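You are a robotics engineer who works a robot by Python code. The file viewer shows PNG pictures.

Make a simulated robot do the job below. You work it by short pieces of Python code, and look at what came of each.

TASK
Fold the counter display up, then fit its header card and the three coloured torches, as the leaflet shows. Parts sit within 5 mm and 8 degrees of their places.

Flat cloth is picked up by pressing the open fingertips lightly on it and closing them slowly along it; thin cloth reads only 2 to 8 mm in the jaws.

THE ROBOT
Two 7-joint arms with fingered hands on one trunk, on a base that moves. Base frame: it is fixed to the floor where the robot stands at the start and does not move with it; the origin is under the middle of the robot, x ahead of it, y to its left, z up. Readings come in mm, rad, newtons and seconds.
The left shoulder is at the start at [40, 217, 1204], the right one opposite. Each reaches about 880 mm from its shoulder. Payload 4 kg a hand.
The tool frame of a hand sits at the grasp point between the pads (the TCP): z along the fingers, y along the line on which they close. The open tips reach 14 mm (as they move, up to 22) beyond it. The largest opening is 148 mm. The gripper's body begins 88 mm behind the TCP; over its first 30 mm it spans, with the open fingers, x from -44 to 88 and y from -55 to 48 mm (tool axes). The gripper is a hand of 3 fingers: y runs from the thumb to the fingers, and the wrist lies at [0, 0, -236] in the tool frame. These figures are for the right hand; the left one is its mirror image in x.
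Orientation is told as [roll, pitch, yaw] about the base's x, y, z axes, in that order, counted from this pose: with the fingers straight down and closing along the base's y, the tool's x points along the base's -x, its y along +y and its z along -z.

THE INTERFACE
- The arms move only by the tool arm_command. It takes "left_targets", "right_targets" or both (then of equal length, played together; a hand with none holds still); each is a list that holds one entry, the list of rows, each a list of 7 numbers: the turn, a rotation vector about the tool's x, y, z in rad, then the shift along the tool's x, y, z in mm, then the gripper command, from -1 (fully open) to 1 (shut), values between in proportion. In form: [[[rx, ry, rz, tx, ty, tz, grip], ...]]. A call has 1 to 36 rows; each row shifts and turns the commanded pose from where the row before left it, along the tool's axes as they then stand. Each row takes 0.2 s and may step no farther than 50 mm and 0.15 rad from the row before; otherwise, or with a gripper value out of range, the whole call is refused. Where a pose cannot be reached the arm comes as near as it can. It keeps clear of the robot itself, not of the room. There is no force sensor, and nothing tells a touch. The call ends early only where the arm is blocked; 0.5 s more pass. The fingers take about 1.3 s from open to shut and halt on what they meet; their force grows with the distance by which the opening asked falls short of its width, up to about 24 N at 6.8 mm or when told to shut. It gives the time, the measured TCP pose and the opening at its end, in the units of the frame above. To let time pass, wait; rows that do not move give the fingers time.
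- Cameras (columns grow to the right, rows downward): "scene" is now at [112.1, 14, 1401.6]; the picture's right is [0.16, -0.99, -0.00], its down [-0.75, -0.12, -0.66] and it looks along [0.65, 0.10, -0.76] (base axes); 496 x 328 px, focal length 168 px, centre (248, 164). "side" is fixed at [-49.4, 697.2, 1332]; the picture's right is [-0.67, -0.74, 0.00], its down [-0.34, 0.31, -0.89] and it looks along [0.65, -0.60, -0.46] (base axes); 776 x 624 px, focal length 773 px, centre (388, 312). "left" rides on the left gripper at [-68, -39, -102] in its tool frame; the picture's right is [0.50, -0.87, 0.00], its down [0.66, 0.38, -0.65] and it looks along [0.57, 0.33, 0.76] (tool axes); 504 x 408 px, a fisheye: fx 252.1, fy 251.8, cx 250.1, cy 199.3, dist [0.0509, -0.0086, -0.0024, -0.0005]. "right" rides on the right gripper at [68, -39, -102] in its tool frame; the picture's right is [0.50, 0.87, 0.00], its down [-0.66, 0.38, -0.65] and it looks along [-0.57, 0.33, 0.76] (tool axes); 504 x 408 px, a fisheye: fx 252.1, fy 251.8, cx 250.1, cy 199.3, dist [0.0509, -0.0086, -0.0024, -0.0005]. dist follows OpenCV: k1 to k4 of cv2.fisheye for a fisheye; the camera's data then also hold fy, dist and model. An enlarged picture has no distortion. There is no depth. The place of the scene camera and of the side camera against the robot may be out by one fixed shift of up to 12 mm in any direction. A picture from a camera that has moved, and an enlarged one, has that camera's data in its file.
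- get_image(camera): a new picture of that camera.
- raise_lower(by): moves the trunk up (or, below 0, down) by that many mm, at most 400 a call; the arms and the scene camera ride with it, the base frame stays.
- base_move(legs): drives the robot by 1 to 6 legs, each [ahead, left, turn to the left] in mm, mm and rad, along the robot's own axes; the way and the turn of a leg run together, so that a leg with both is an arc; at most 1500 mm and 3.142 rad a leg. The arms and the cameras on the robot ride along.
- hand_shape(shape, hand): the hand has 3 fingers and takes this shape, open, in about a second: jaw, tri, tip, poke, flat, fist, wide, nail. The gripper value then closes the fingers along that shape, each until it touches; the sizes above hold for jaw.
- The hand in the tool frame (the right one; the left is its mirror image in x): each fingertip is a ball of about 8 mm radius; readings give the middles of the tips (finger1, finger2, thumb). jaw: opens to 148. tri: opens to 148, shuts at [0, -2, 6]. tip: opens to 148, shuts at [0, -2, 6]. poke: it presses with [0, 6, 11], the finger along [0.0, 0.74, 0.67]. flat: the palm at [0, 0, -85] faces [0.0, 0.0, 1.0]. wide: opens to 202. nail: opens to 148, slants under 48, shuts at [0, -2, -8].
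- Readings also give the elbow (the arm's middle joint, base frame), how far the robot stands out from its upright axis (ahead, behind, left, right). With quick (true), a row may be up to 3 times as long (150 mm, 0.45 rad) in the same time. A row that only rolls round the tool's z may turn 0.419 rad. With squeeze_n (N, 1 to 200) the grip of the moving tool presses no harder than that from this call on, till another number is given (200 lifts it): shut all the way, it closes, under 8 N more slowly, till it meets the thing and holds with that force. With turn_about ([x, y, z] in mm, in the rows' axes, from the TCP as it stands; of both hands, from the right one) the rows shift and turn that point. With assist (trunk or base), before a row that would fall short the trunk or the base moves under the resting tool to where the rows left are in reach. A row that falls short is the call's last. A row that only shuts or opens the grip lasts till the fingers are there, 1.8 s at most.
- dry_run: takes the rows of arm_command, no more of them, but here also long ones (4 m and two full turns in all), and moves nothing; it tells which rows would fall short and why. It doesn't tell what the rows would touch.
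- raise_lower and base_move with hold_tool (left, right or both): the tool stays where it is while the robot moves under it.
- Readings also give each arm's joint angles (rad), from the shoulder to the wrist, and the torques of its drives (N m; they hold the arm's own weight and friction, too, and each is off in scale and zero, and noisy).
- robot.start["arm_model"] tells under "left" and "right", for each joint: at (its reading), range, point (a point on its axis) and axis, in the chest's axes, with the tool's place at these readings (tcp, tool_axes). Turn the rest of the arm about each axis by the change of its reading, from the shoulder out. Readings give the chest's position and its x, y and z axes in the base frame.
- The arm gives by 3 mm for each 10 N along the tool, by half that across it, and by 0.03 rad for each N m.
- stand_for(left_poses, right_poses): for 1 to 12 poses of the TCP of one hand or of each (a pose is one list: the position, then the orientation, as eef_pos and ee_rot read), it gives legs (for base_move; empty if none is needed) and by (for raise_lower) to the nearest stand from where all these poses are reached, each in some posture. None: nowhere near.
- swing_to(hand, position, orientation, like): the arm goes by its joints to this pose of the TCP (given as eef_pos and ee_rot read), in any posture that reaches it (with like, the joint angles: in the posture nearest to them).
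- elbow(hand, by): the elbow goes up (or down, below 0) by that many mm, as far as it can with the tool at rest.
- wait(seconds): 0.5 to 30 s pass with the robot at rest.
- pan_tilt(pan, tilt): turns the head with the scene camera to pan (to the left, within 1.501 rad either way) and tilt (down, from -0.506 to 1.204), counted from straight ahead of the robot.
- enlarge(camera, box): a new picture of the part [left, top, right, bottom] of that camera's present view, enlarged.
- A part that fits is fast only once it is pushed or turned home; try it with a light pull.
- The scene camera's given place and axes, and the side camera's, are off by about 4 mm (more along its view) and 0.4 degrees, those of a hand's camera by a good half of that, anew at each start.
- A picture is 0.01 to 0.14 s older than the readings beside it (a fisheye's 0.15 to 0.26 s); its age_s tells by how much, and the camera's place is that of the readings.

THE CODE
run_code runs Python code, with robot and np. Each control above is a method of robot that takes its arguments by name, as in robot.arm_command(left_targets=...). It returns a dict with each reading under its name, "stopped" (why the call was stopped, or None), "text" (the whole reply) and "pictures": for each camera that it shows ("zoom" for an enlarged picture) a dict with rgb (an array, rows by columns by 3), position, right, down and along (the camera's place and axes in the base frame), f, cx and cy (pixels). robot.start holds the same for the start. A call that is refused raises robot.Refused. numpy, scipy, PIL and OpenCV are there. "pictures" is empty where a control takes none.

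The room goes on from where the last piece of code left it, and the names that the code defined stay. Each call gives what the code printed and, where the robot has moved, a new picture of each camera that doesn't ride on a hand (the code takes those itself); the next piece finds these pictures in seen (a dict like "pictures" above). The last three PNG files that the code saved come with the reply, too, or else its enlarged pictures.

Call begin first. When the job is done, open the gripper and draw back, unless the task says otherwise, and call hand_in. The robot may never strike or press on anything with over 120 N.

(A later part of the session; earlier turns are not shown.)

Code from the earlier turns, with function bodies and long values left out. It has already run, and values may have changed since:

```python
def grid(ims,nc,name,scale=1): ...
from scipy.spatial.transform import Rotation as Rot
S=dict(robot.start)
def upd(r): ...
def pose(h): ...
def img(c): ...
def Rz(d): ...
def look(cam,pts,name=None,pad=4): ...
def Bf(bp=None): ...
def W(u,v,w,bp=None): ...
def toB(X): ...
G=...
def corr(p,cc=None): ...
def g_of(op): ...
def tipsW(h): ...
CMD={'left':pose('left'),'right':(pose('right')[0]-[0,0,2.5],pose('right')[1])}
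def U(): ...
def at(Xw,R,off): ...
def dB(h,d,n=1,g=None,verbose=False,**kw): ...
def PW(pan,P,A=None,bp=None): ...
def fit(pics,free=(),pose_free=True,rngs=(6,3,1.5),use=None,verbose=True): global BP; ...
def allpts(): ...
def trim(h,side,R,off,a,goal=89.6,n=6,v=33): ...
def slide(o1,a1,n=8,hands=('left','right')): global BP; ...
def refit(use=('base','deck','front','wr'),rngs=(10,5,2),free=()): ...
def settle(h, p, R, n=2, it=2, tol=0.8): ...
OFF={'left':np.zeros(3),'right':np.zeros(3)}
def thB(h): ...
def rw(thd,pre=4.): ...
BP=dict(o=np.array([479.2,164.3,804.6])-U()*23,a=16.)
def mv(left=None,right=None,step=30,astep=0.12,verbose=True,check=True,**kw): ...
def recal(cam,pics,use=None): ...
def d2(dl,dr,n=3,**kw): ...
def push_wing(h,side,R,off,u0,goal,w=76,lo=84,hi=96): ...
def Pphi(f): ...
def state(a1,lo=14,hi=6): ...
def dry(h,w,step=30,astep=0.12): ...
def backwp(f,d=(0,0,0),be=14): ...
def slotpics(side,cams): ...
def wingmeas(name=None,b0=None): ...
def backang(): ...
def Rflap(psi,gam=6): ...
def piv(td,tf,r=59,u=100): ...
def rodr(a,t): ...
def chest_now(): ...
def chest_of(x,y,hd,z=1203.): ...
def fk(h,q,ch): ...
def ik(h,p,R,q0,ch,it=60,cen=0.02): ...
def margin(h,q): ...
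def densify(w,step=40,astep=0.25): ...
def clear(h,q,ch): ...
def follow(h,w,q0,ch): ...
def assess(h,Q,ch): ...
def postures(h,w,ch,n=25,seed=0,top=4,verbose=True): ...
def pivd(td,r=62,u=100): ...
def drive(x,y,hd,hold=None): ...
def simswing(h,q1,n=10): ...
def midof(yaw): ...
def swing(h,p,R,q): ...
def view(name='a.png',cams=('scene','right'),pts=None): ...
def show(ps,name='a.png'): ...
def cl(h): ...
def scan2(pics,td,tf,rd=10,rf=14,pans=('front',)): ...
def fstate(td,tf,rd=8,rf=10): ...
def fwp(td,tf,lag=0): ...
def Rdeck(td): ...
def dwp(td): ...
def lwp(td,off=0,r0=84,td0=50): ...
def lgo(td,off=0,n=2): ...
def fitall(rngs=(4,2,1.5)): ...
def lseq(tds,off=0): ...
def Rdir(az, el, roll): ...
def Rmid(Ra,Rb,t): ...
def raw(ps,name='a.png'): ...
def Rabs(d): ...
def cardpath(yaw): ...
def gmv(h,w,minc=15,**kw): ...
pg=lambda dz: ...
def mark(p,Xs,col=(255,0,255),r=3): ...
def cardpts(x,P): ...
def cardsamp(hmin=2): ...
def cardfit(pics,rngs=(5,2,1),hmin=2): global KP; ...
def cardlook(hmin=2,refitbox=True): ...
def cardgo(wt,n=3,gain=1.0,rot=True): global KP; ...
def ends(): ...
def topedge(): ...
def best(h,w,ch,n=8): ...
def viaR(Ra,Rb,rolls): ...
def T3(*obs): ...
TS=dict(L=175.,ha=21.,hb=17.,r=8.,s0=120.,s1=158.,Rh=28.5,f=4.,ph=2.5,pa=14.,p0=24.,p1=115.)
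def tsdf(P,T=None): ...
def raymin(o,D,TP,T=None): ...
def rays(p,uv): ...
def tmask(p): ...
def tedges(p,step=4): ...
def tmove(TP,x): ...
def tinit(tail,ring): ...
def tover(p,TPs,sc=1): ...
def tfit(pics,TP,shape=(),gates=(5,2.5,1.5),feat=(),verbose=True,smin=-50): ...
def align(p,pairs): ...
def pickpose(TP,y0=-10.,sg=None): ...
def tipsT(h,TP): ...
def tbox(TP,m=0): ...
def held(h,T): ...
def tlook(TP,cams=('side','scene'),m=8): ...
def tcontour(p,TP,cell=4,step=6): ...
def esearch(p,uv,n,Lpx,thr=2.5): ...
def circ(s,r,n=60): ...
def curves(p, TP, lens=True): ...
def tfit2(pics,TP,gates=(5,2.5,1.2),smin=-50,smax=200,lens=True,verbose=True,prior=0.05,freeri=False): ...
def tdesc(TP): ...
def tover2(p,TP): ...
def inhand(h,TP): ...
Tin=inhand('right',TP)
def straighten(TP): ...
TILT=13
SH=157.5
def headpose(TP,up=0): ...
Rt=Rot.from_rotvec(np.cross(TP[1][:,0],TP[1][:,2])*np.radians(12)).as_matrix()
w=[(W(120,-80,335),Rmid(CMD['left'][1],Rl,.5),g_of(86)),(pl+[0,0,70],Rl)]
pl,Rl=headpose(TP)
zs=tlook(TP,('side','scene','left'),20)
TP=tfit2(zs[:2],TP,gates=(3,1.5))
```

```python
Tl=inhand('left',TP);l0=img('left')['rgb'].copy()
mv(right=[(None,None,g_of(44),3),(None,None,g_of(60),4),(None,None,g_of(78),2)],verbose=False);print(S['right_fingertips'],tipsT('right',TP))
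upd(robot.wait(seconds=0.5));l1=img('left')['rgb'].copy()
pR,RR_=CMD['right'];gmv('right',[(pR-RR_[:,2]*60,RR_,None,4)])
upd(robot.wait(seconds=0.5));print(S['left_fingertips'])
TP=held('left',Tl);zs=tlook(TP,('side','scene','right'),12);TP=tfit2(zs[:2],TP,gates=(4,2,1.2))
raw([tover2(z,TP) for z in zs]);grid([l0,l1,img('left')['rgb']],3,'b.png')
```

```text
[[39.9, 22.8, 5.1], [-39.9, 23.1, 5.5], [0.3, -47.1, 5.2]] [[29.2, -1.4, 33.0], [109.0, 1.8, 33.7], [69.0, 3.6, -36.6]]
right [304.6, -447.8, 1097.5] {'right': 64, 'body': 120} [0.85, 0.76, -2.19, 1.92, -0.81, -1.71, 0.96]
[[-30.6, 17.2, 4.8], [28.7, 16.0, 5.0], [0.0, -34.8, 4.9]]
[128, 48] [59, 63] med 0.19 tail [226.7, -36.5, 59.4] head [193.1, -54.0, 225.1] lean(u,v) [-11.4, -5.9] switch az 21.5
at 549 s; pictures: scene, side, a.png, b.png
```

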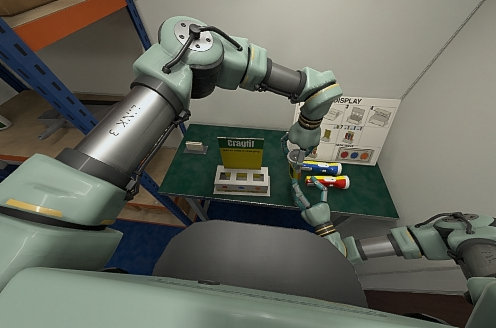

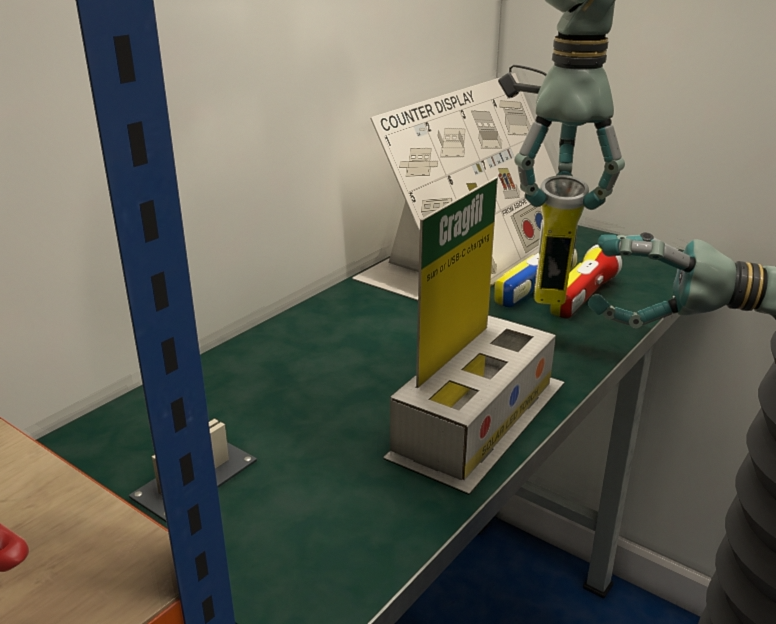

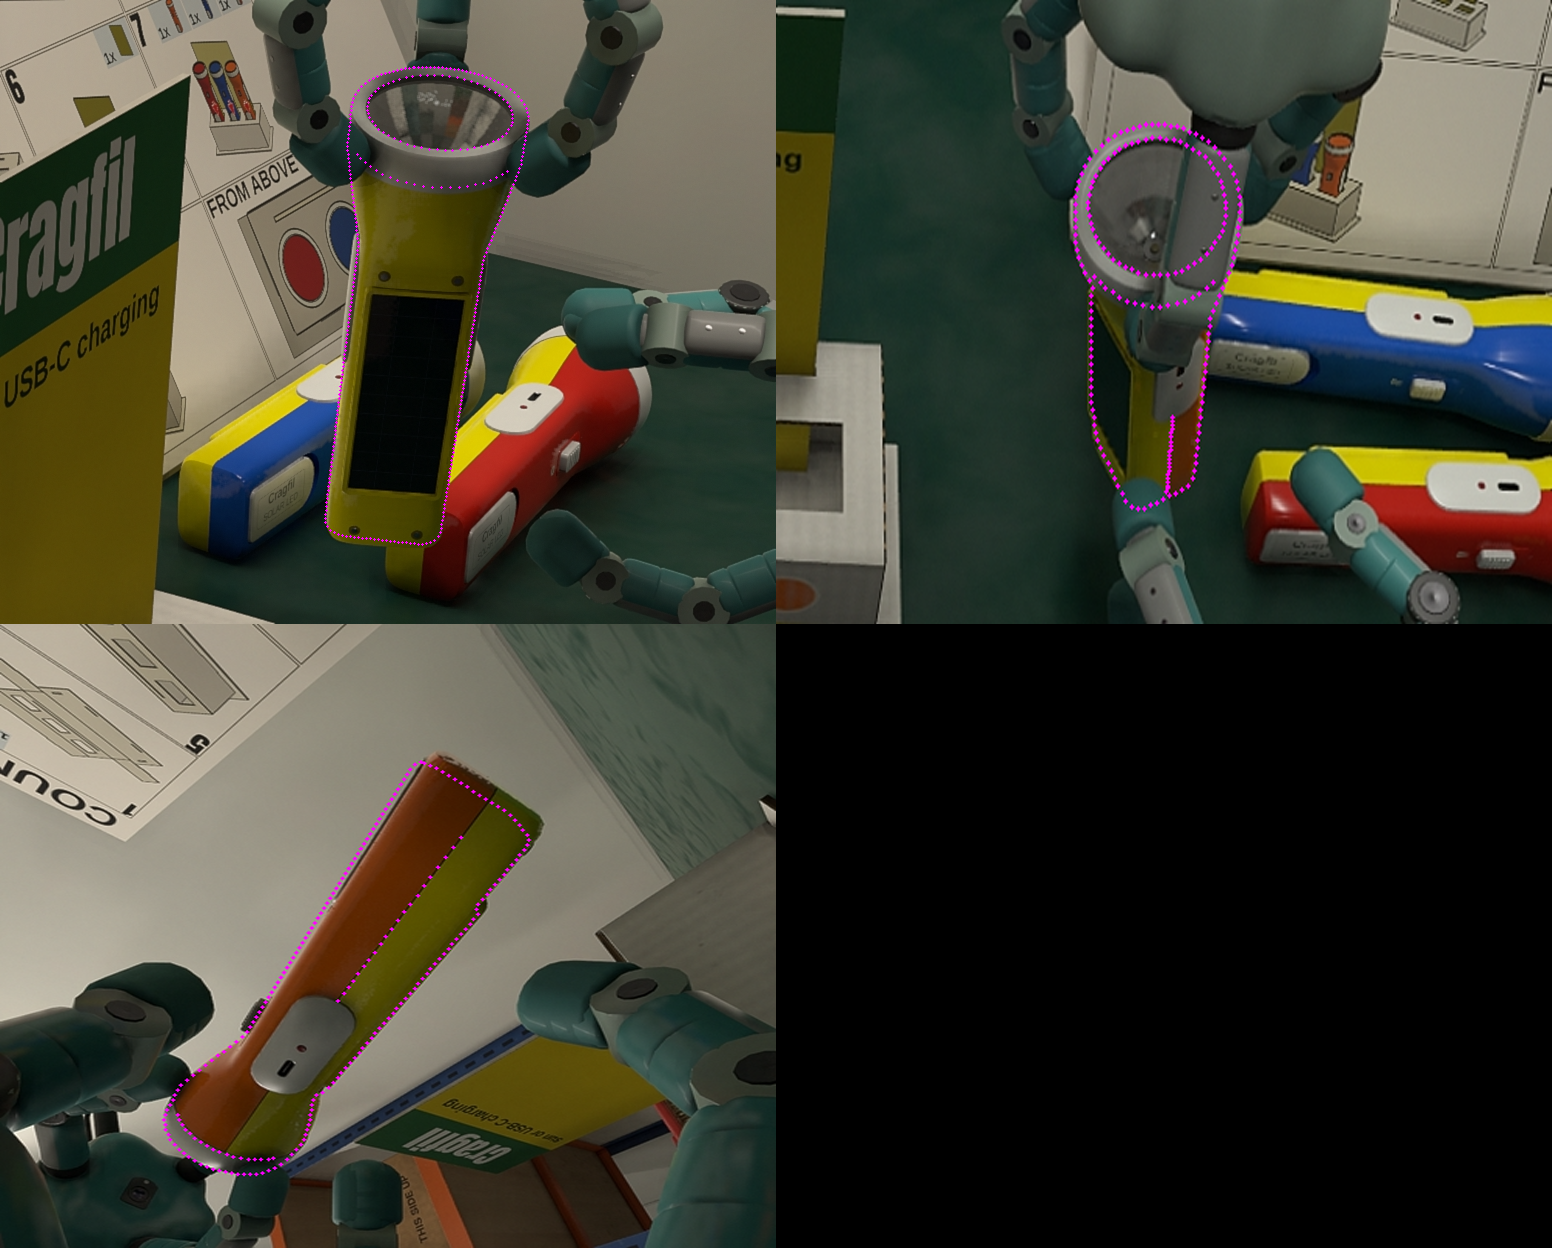

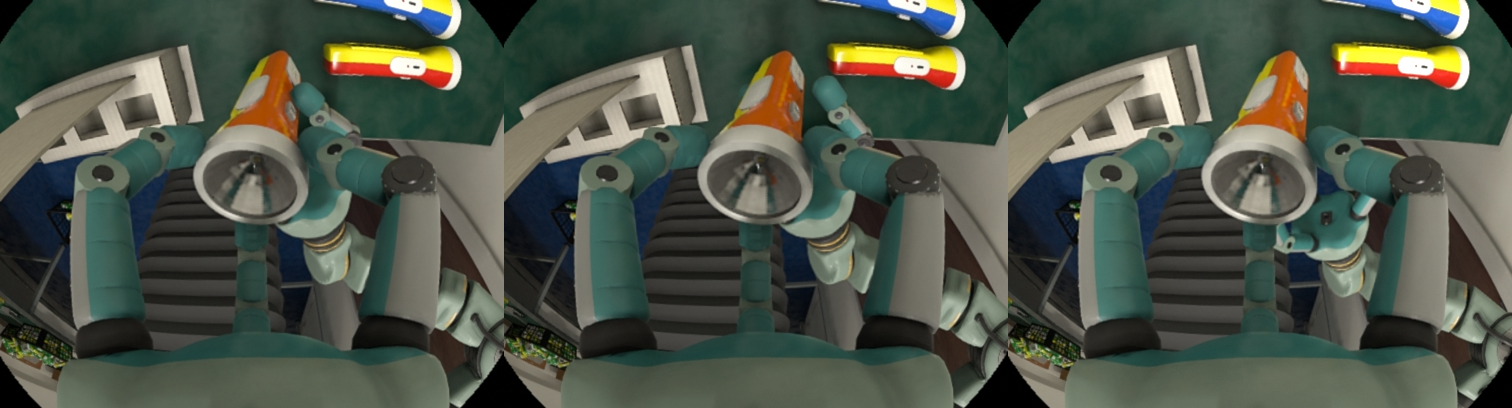

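```python
Tl=inhand('left',TP);print(Tl)
HV=-55.1
def holepose(u,w,v=None,az=0): 
    M=Rz(az)@np.array([[0,-1,0],[0,0,1],[1,0,0.]]);return W(u,HV if v is None else v,w),Bf()@M
def handfor(TPt,T): R=TPt[1]@T[1].T;U_,_,V_=np.linalg.svd(R);R=U_@V_;return TPt[0]-R@T[0],R
w=[handfor(holepose(190,100,-45,az=111),Tl),handfor(holepose(180,100,-50,az=55),Tl),handfor(holepose(165,100,-65),Tl),handfor(holepose(70.2,100,-65),Tl),handfor(holepose(70.2,90),Tl)]
print([toB(x[0]).round().tolist() for x in w]);print(dry('left',w+[handfor(holepose(70.2,0),Tl)],45,0.14))
gmv('left',[(*w[0],None,5)]);gmv('left',[(*w[1],None,8),(*w[2],None,8)])
gmv('left',[(*w[3],None,6),(*w[4],None,3)])
upd(robot.wait(seconds=0.5));print(S['left_fingertips'])
TP=held('left',Tl);print(tdesc(TP))
def hlook(TP,u,cams=('side','scene')): return [look(c,np.vstack([tbox(TP,4),[W(u-30,-95,65),W(u+30,-95,65),W(u-30,-30,65),W(u+30,-30,65)]]),None,2) for c in cams]
zs=hlook(TP,70,('side','scene','left','right'));TP=tfit2(zs[:2],TP,gates=(3,1.5,1))
raw([tover2(z,TP) for z in zs])
```

```text
(array([ -2.1, -34.9, 157.8]), array([[ 0. ,  1. , -0. ],
       [ 0.2,  0. ,  1. ],
       [-1. ,  0. ,  0.2]]))
[[191.0, -44.0, 262.0], [181.0, -50.0, 262.0], [165.0, -66.0, 262.0], [71.0, -66.0, 262.0], [71.0, -56.0, 252.0]]
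every row is in reach
left [335.5, 97.3, 1368.0] {} [1.83, -0.32, -2.1, 0.96, -1.53, 1.78, -0.55]
left [332.1, 175.6, 1424.1] {} [1.97, -0.1, -2.05, 1.65, -1.78, 1.31, -1.74]
left [319.0, 258.2, 1430.0] {} [1.99, 0.14, -2.13, 1.88, -1.87, 1.23, -1.72]
[[-30.5, 15.5, 4.8], [28.7, 16.0, 5.0], [0.0, -34.8, 4.9]]
tail [71.0, -54.2, 91.0] head [70.3, -54.0, 261.0] lean(u,v) [-0.2, 0.1] switch az -90.3
[84, 46] [42, 10] med 0.22 tail [73.0, -55.8, 89.0] head [72.0, -54.4, 259.0] lean(u,v) [-0.3, 0.5] switch az -93.1
at 558 s; pictures: scene, side, a.png
```

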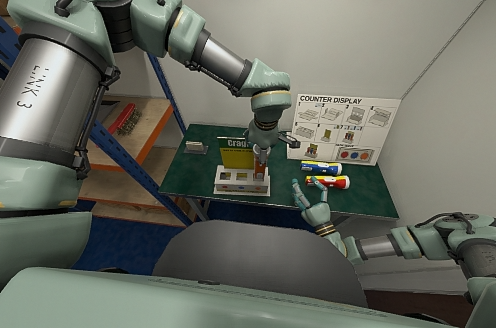

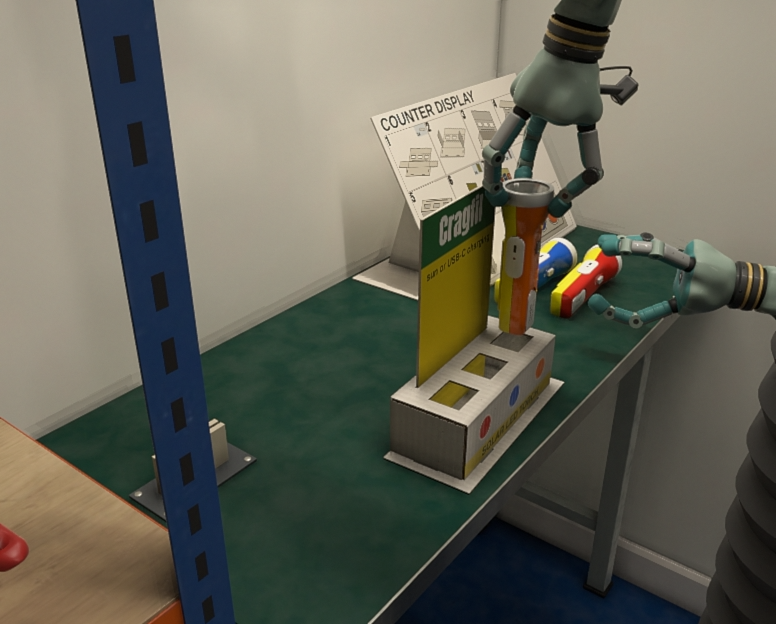

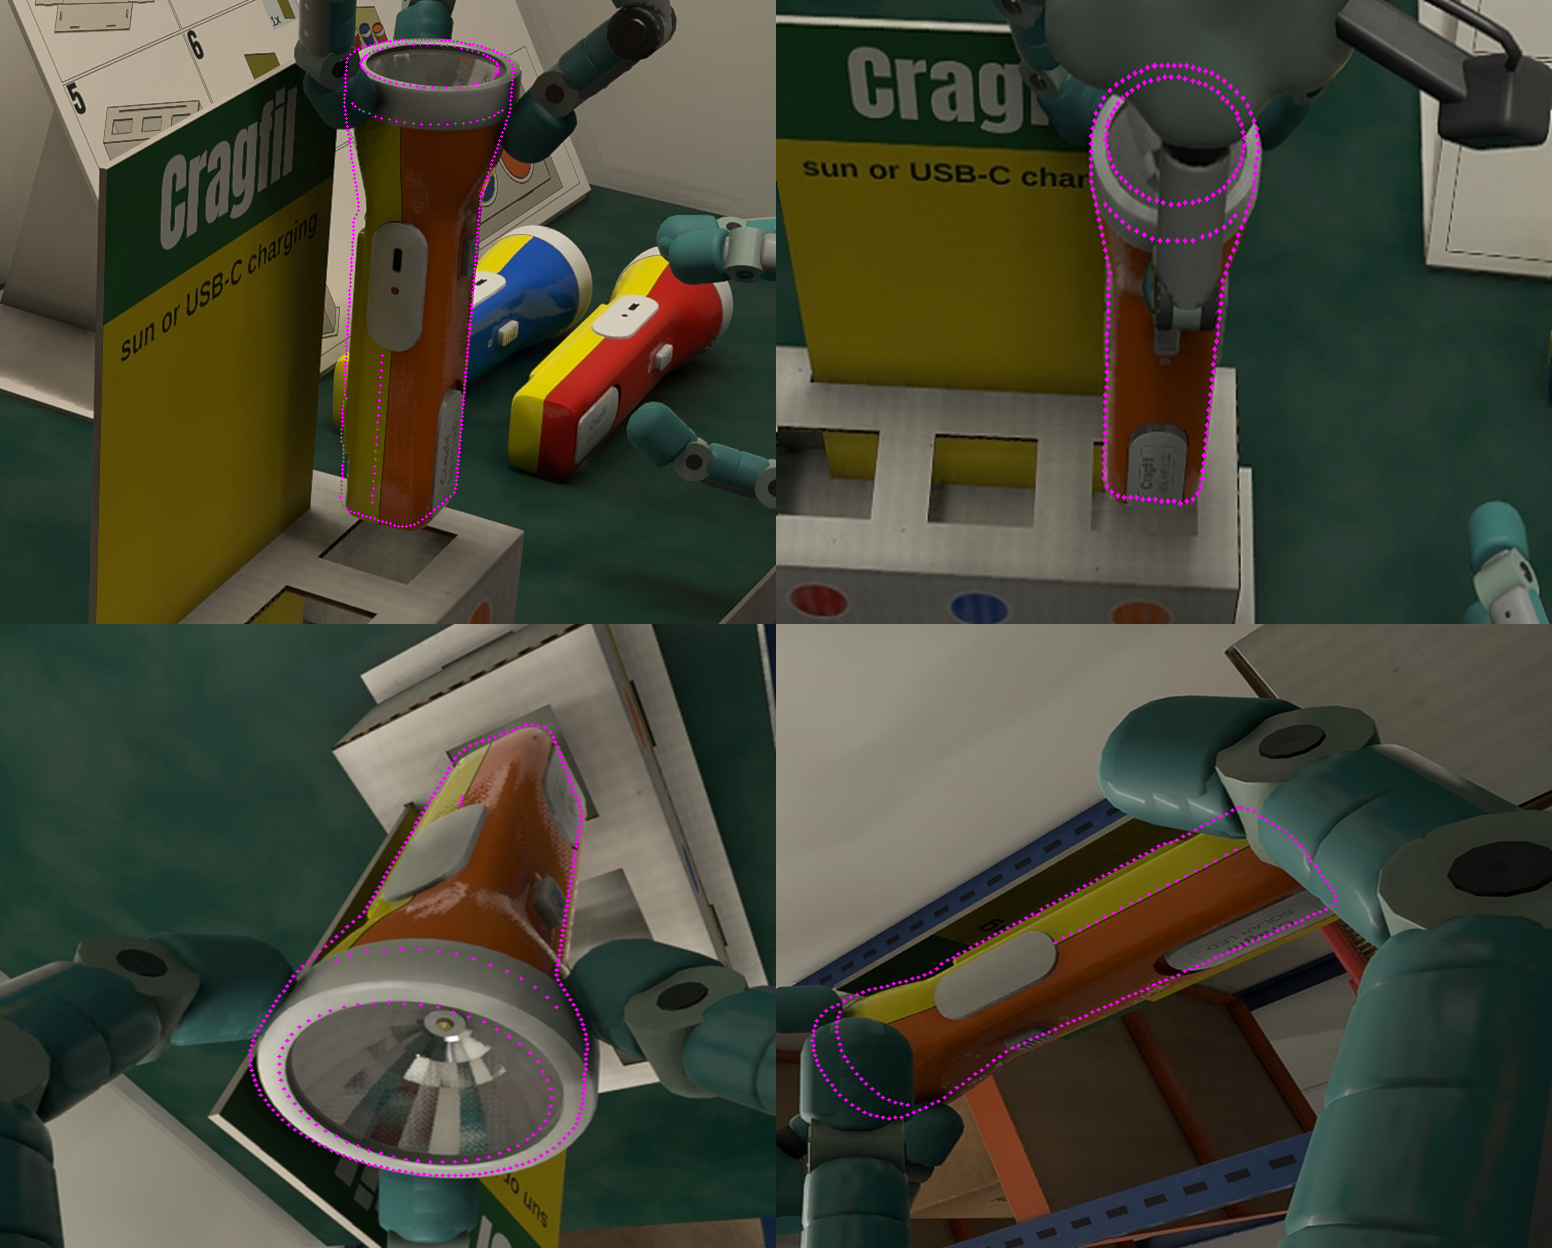

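```python
def yawT(TP,d): return TP[0],Rot.from_rotvec(TP[1][:,0]*np.radians(d)).as_matrix()@TP[1]
for d in(0,3,6):
    T2=tfit2(zs[:2],yawT(TP,d),gates=(4,2,1))
for d in(3,):
    T3_=tfit2(zs[:3],yawT(TP,d),gates=(4,2,1))
TP=T2
z=look('side',np.array([TP[0]+TP[1]@[s,a,b] for s in(-25,110) for a in(-25,25) for b in(-25,25)]),None,2)
z2=look('scene',np.array([TP[0]+TP[1]@[s,a,b] for s in(-25,80) for a in(-25,25) for b in(-25,25)]),None,2)
raw([tover2(z,TP),tover2(z2,TP)])
```

```text
[140, 57] [83, 31] med 0.19 tail [70.9, -57.2, 89.4] head [72.5, -56.8, 259.4] lean(u,v) [0.6, 0.2] switch az -87.2
[141, 58] [82, 31] med 0.18 tail [70.9, -57.2, 89.5] head [72.4, -56.8, 259.4] lean(u,v) [0.5, 0.1] switch az -87.2
[136, 58] [83, 31] med 0.18 tail [71.1, -57.1, 89.5] head [72.4, -56.9, 259.5] lean(u,v) [0.4, 0.1] switch az -87.2
[126, 60, 102] [82, 25, 61] med 0.19 tail [71.6, -57.1, 89.7] head [71.9, -56.5, 259.7] lean(u,v) [0.1, 0.2] switch az -87.2
at 558 s; pictures: a.png
```

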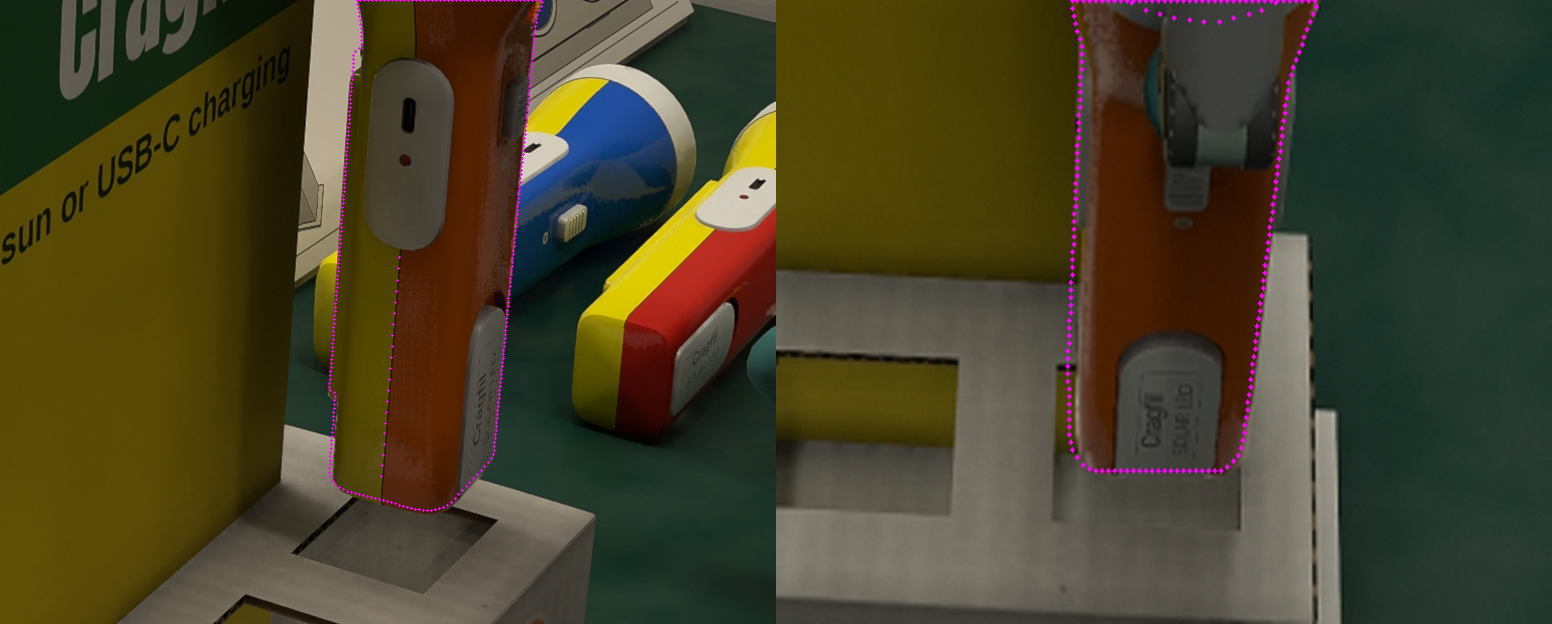

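```python
_curves=curves
def curves(p,TP,lens=True):
    P,T=_curves(p,TP,lens);o=(corr(p)['position']-TP[0])@TP[1]
    if -o[2]/np.linalg.norm(o)>0.35:
        ss=np.arange(6,38,1.5);a=np.vstack([np.c_[ss,np.full(len(ss),sg*TS.get('la',11.8)),np.full(len(ss),-17.2)] for sg in(1,-1)])
        P=np.vstack([P,a]);T=np.vstack([T,np.tile([1.,0,0],(len(a),1))])
    return P,T
def ilook(TP,u,box=True):
    if box:
        a=look('side',allpts(),None,6);b=look('scene',allpts(),None,4);fit([a],use=['base','deck'],rngs=(2,1.2),verbose=False);recal('scene',[b],['base','deck'])
    return hlook(TP,u)
zs=ilook(TP,70);print(BP)
TP=tfit2(zs,(TP[0]+U()*1.5,TP[1]),gates=(2,1.2,0.8))
z=look('side',np.array([TP[0]+TP[1]@[s,a,b] for s in(-25,110) for a in(-25,25) for b in(-25,25)]),None,2)
z2=look('scene',np.array([TP[0]+TP[1]@[s,a,b] for s in(-25,80) for a in(-25,25) for b in(-25,25)]),None,2)
def holepts(u): 
    return PW('deck',[[u+sx*G['ha'],G['H']+r,-3] for sx in(-1,1) for r in(G['h0'],G['h1'])])
raw([mark(tover2(q,TP),holepts(70.2),(0,255,255),2) for q in(z,z2)])
```

```text
scene [-0.4 -2.7  3.4 -0.3 -1.5  8.2] 0.1300127318667706
{'o': array([489.1, 131.5, 804.6]), 'a': np.float64(13.60859254813123)}
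[135, 54] [82, 65] med 0.2 tail [72.5, -55.7, 89.2] head [73.0, -55.6, 259.2] lean(u,v) [0.2, 0.0] switch az -86.9
at 558 s; pictures: a.png
```

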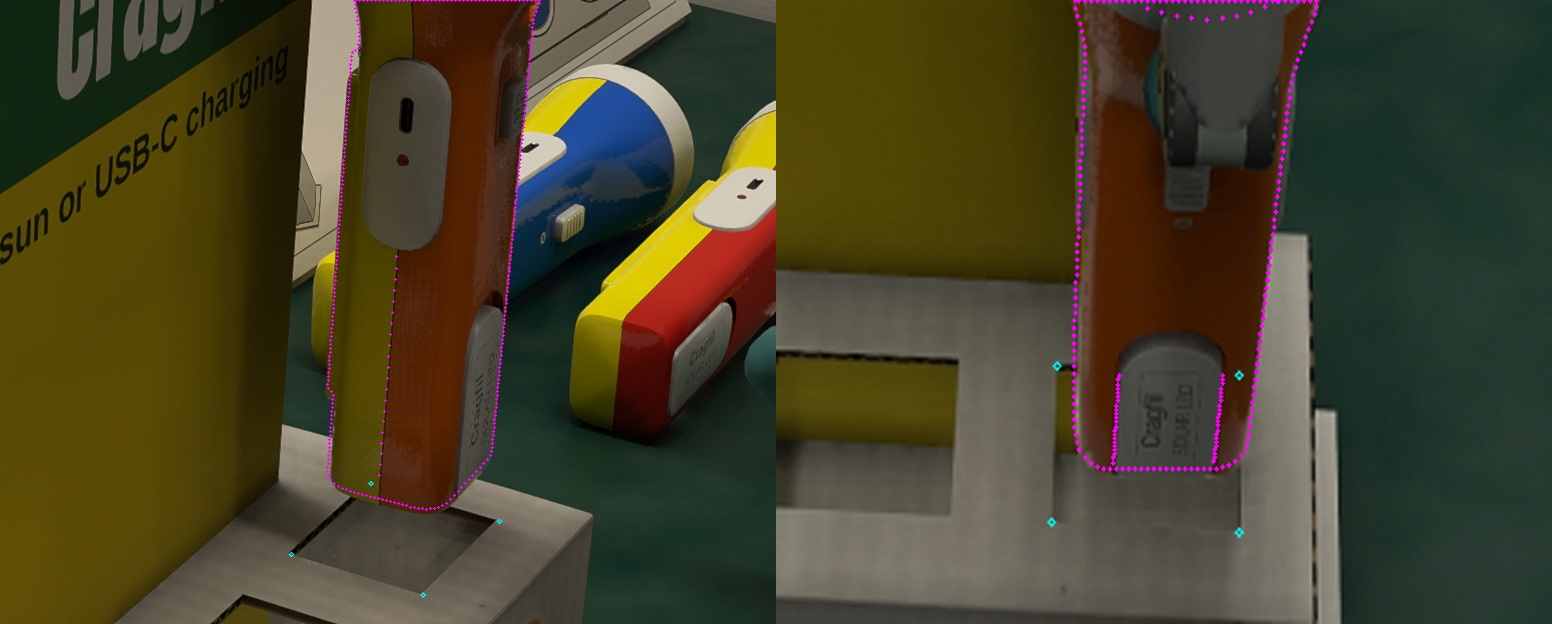

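```python
def tgo(TP,TPt,n=3,gain=1.0,rg=0.8):
    Rd=Rot.from_matrix(TPt[1]@TP[1].T);Rd=Rot.from_rotvec(Rd.as_rotvec()*rg).as_matrix()
    d=TPt[0]-TP[0];d[:2]*=gain
    p,R=CMD['left'];T=inhand('left',TP)
    mv(left=[(TP[0]+d+Rd@(p-TP[0]),Rd@R,None,n)],verbose=False);upd(robot.wait(seconds=0.5))
    return held('left',T)
def tailview(TP,u,name='a.png',third=True):
    z=look('side',np.array([TP[0]+TP[1]@[s,a,b] for s in(-15,60) for a in(-28,28) for b in(-25,25)]+list(holepts(u))),None,2)
    z2=look('scene',np.array([TP[0]+TP[1]@[s,a,b] for s in(-15,60) for a in(-28,28) for b in(-25,25)]+list(holepts(u))),None,2)
    z3=look('left',holepts(u),None,12)
    raw([mark(tover2(q,TP),holepts(u),(0,255,255),2) for q in(z,z2)]+[z3,look('side',np.array([W(u-60,0,150),W(u+60,-100,150),W(u,-14,280),W(u,-100,280)]),None,8)],name)
TP=tgo(TP,holepose(70.2,73.5,-55.0),4)
TP=tfit2(hlook(TP,70),TP,gates=(2,1.2,0.8))
tailview(TP,70.2)
```

```text
[134, 49] [83, 65] med 0.2 tail [68.9, -57.5, 73.4] head [69.3, -57.2, 243.4] lean(u,v) [0.1, 0.1] switch az -88.2
at 560 s; pictures: scene, side, a.png
```

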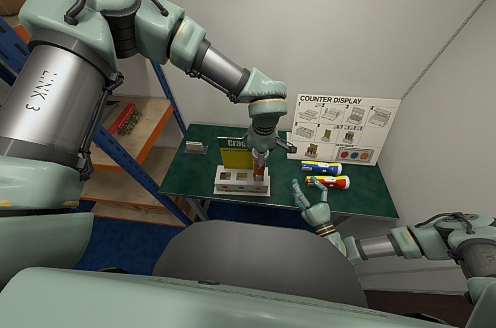

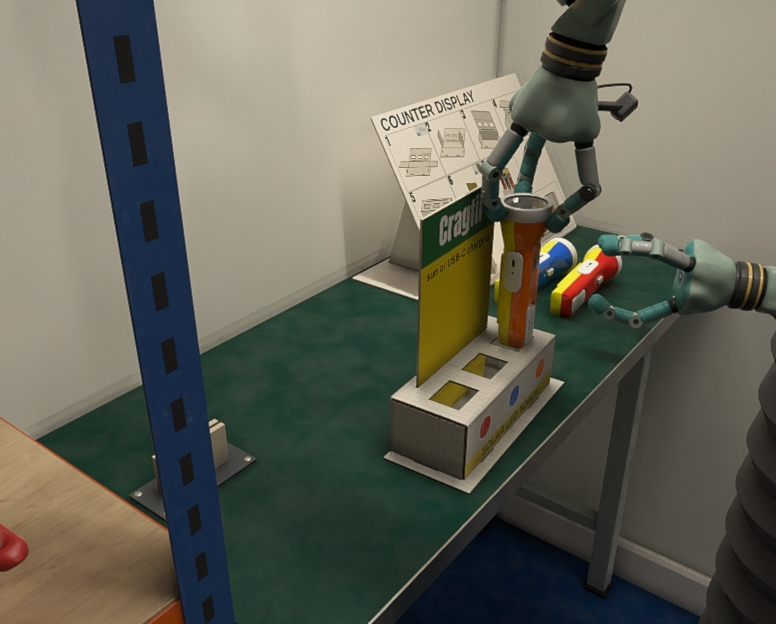

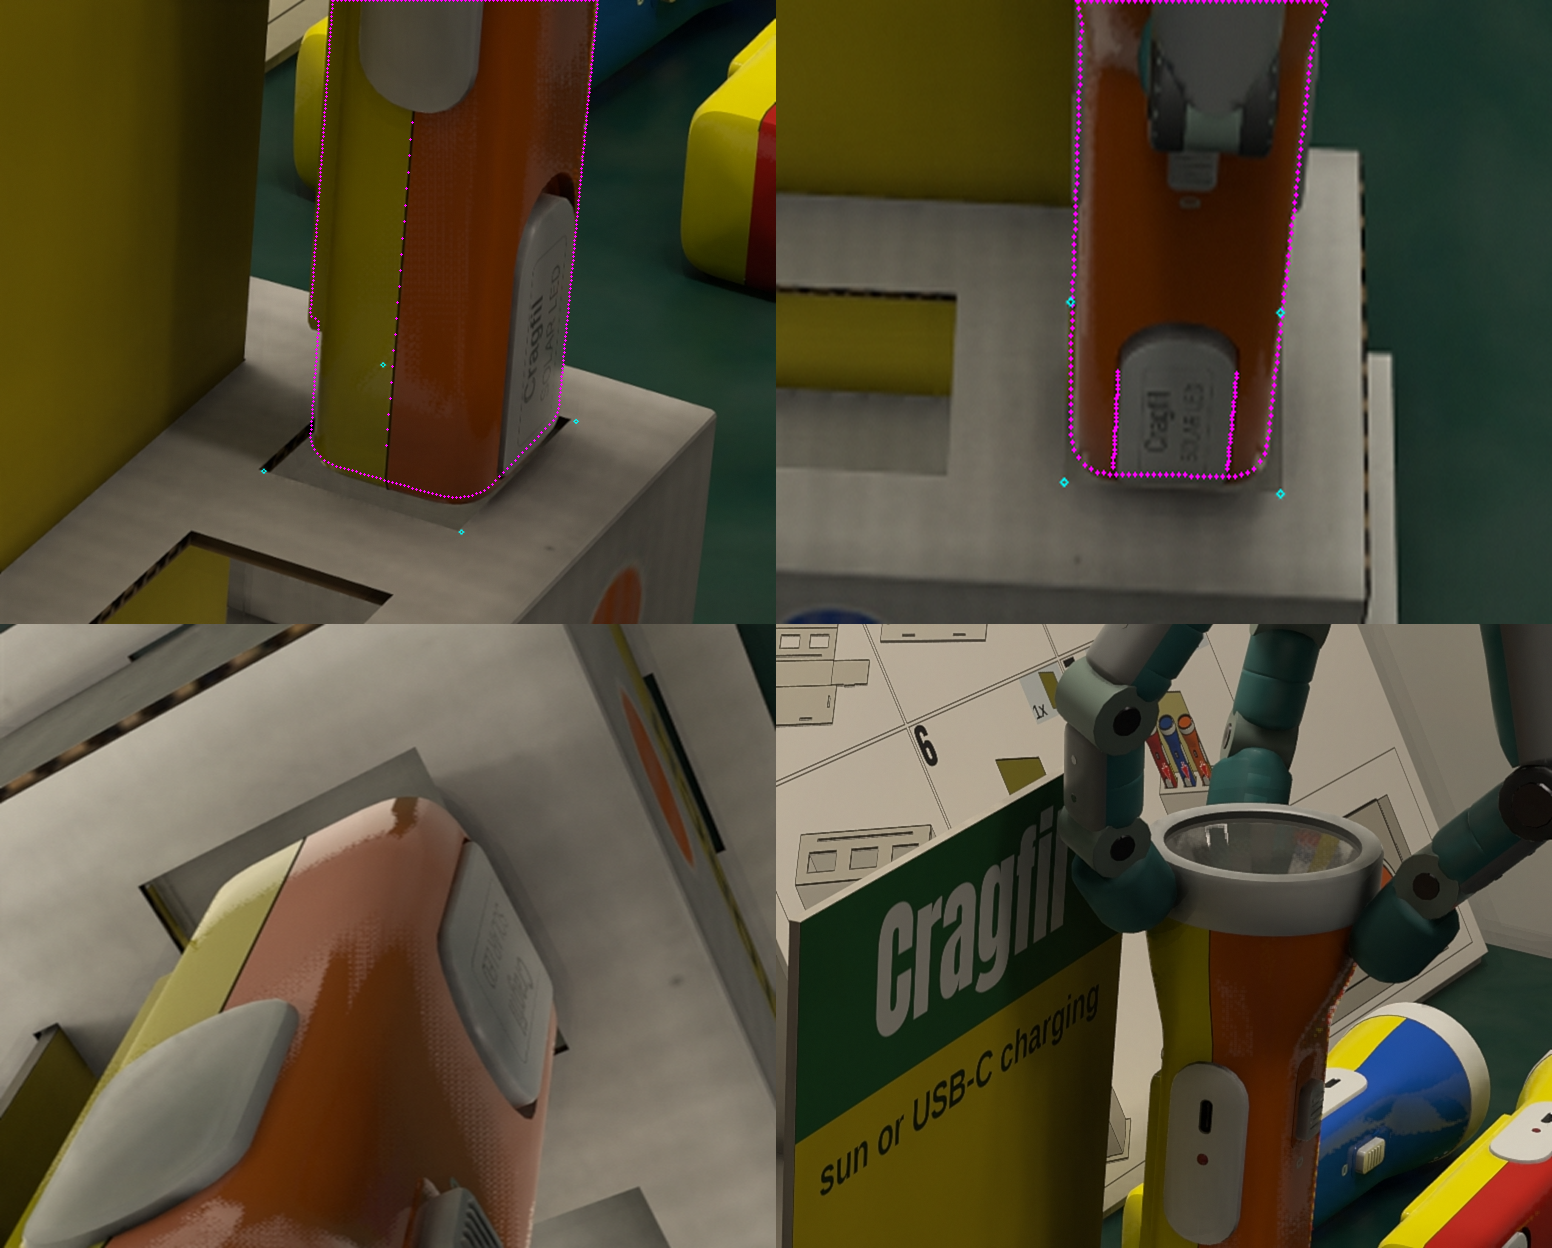

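```python
def centre(TP,u,w=73.5,it=4):
    for i in range(it):
        t=toB(TP[0]);M=Bf().T@TP[1];az=np.degrees(np.arctan2(-M[1,2],-M[0,2]))
        if abs(t[0]-u)<0.8 and abs(t[1]+54.8)<0.7 and abs(az+90)<1.5: break
        TP=tgo(TP,holepose(u,w,-54.8),2,0.8)
        TP=tfit2(hlook(TP,u),TP,gates=(2.5,1.2,0.8))
    return TP
TP=centre(TP,70.2)
tailview(TP,70.2)
```

```text
[138, 48] [83, 67] med 0.17 tail [70.5, -53.4, 72.9] head [70.0, -54.3, 242.9] lean(u,v) [-0.2, -0.3] switch az -89.5
[130, 50] [83, 68] med 0.17 tail [70.7, -53.2, 73.3] head [70.2, -54.0, 243.3] lean(u,v) [-0.2, -0.3] switch az -89.6
[130, 51] [82, 74] med 0.2 tail [69.0, -55.9, 73.7] head [70.2, -54.9, 243.7] lean(u,v) [0.4, 0.3] switch az -89.7
[134, 50] [113, 67] med 0.17 tail [70.2, -55.4, 73.2] head [70.1, -55.5, 243.2] lean(u,v) [-0.0, -0.0] switch az -90.8
at 565 s; pictures: scene, side, a.png
```

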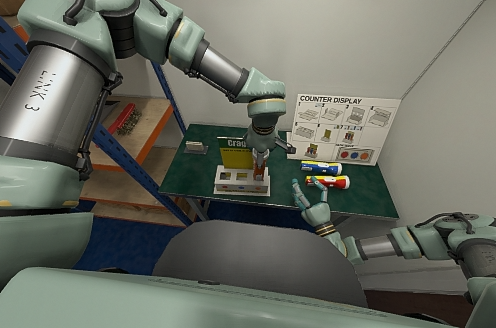

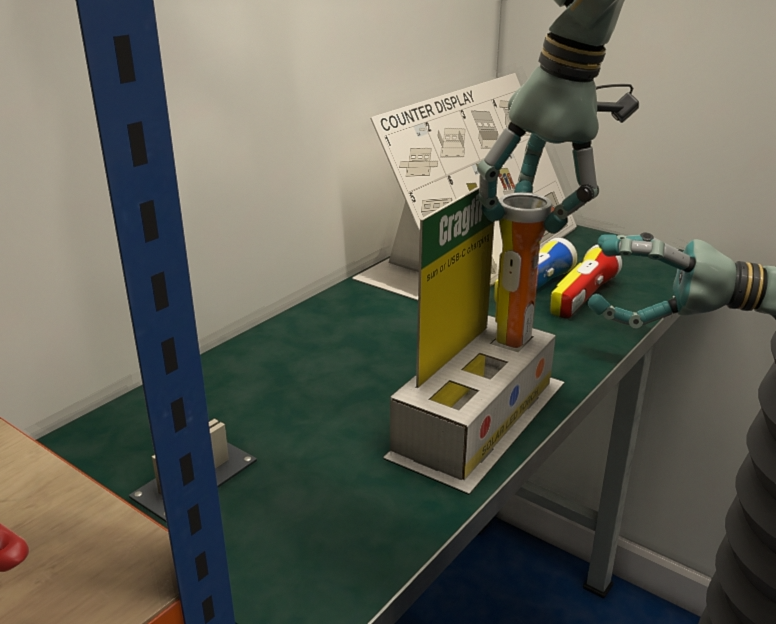

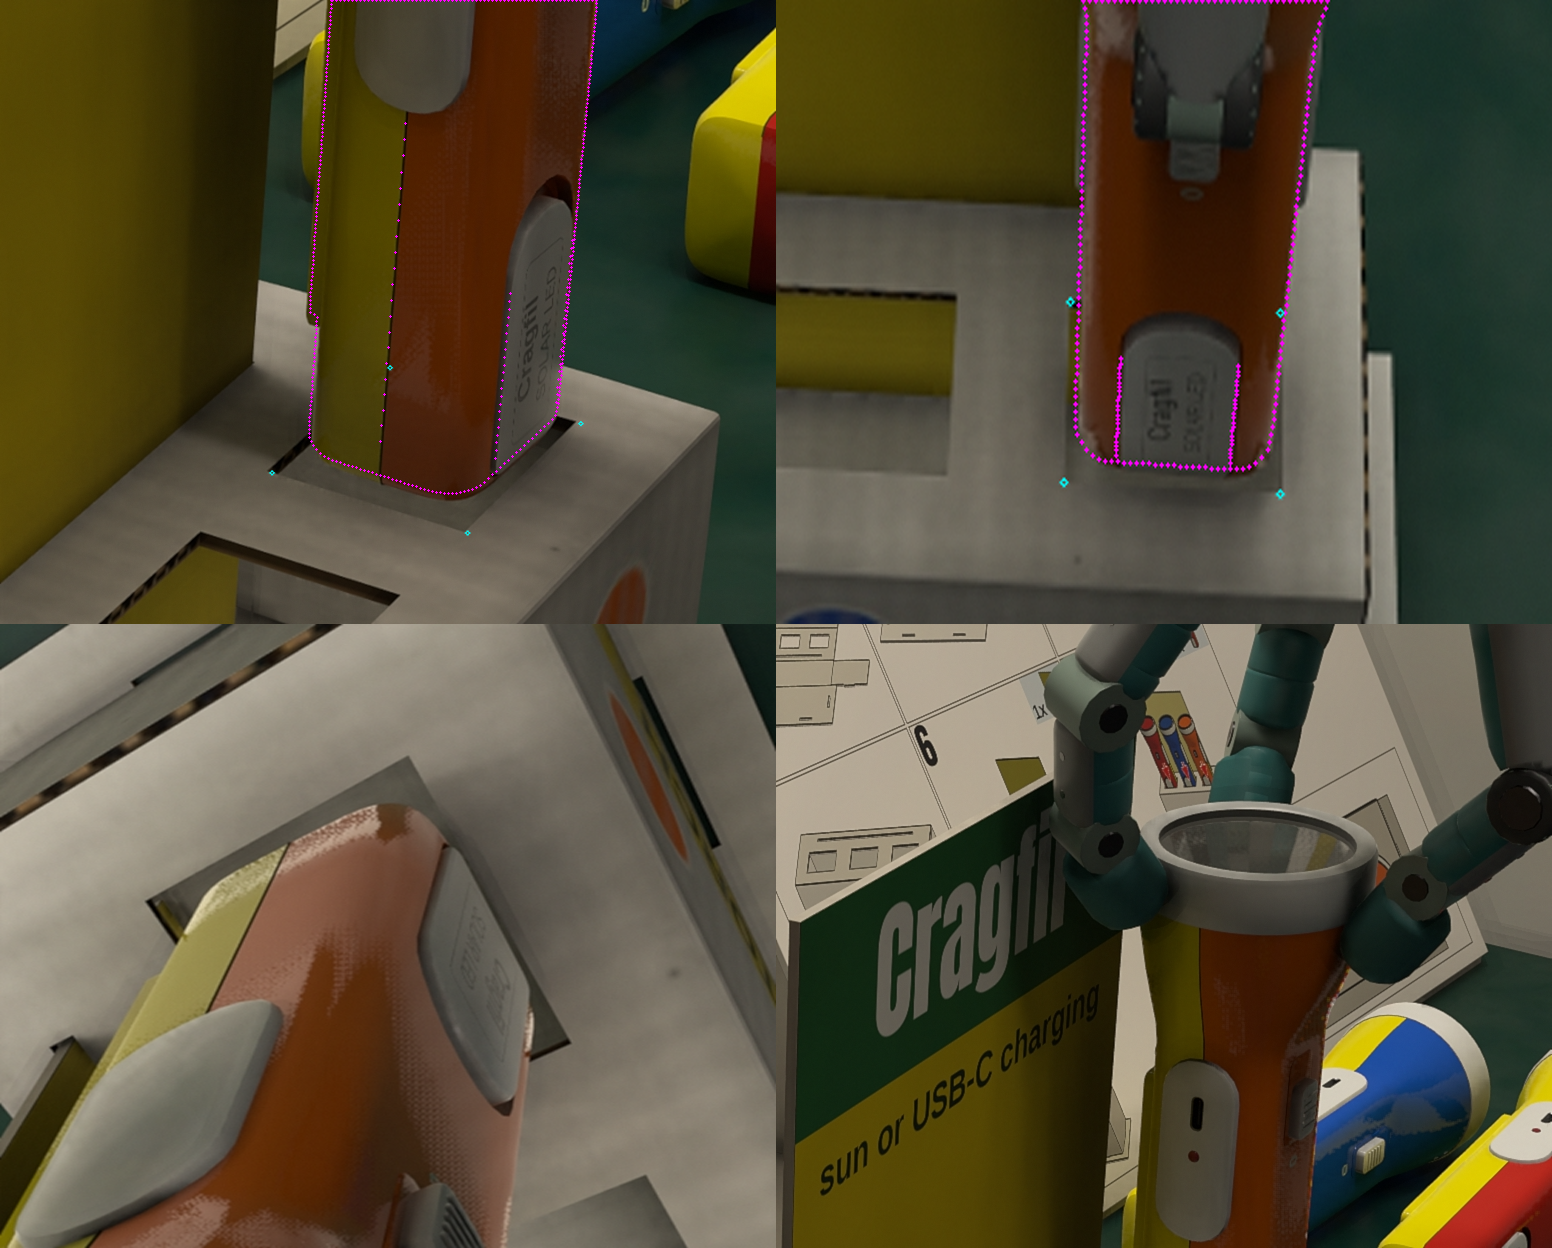

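```python
Tl=inhand('left',TP);l0=img('left')['rgb'].copy()
def down(d,n=3):
    dB('left',[0,0,-d],n);upd(robot.wait(seconds=0.5));TP=held('left',Tl)
    print(tdesc(TP),S['left_fingertips'],np.round(S['left_joint torques'][:4],1),'lag',(toB(pose('left')[0])-toB(CMD['left'][0])).round(1));return TP
TP=down(8);TP=down(12)
TP=tfit2(hlook(TP,70),TP,gates=(2.5,1.2,0.8),smin=25)
tailview(TP,70.2);grid([l0,img('left')['rgb']],2,'b.png')
```

```text
tail [70.3, -54.0, 71.0] head [70.0, -54.9, 241.0] lean(u,v) [-0.1, -0.3] switch az -90.8 [[-30.1, 15.7, 5.4], [28.8, 16.3, 5.3], [-0.1, -33.3, 5.2]] [13.6  0.4  5.  -0.2] lag [ 0.8 -0.4  4.2]
tail [71.1, -56.2, 58.9] head [70.7, -55.8, 228.9] lean(u,v) [-0.1, 0.1] switch az -91.0 [[-26.4, 14.8, 4.2], [26.4, 14.9, 3.7], [0.0, -32.8, 4.8]] [15.6  1.4  5.5 -0.6] lag [ 1.5 -1.2  4.1]
[74, 24] [38, 29] med 0.16 tail [70.1, -55.4, 59.0] head [70.7, -57.2, 228.9] lean(u,v) [0.2, -0.6] switch az -91.2
at 568 s; pictures: scene, side, a.png, b.png
```

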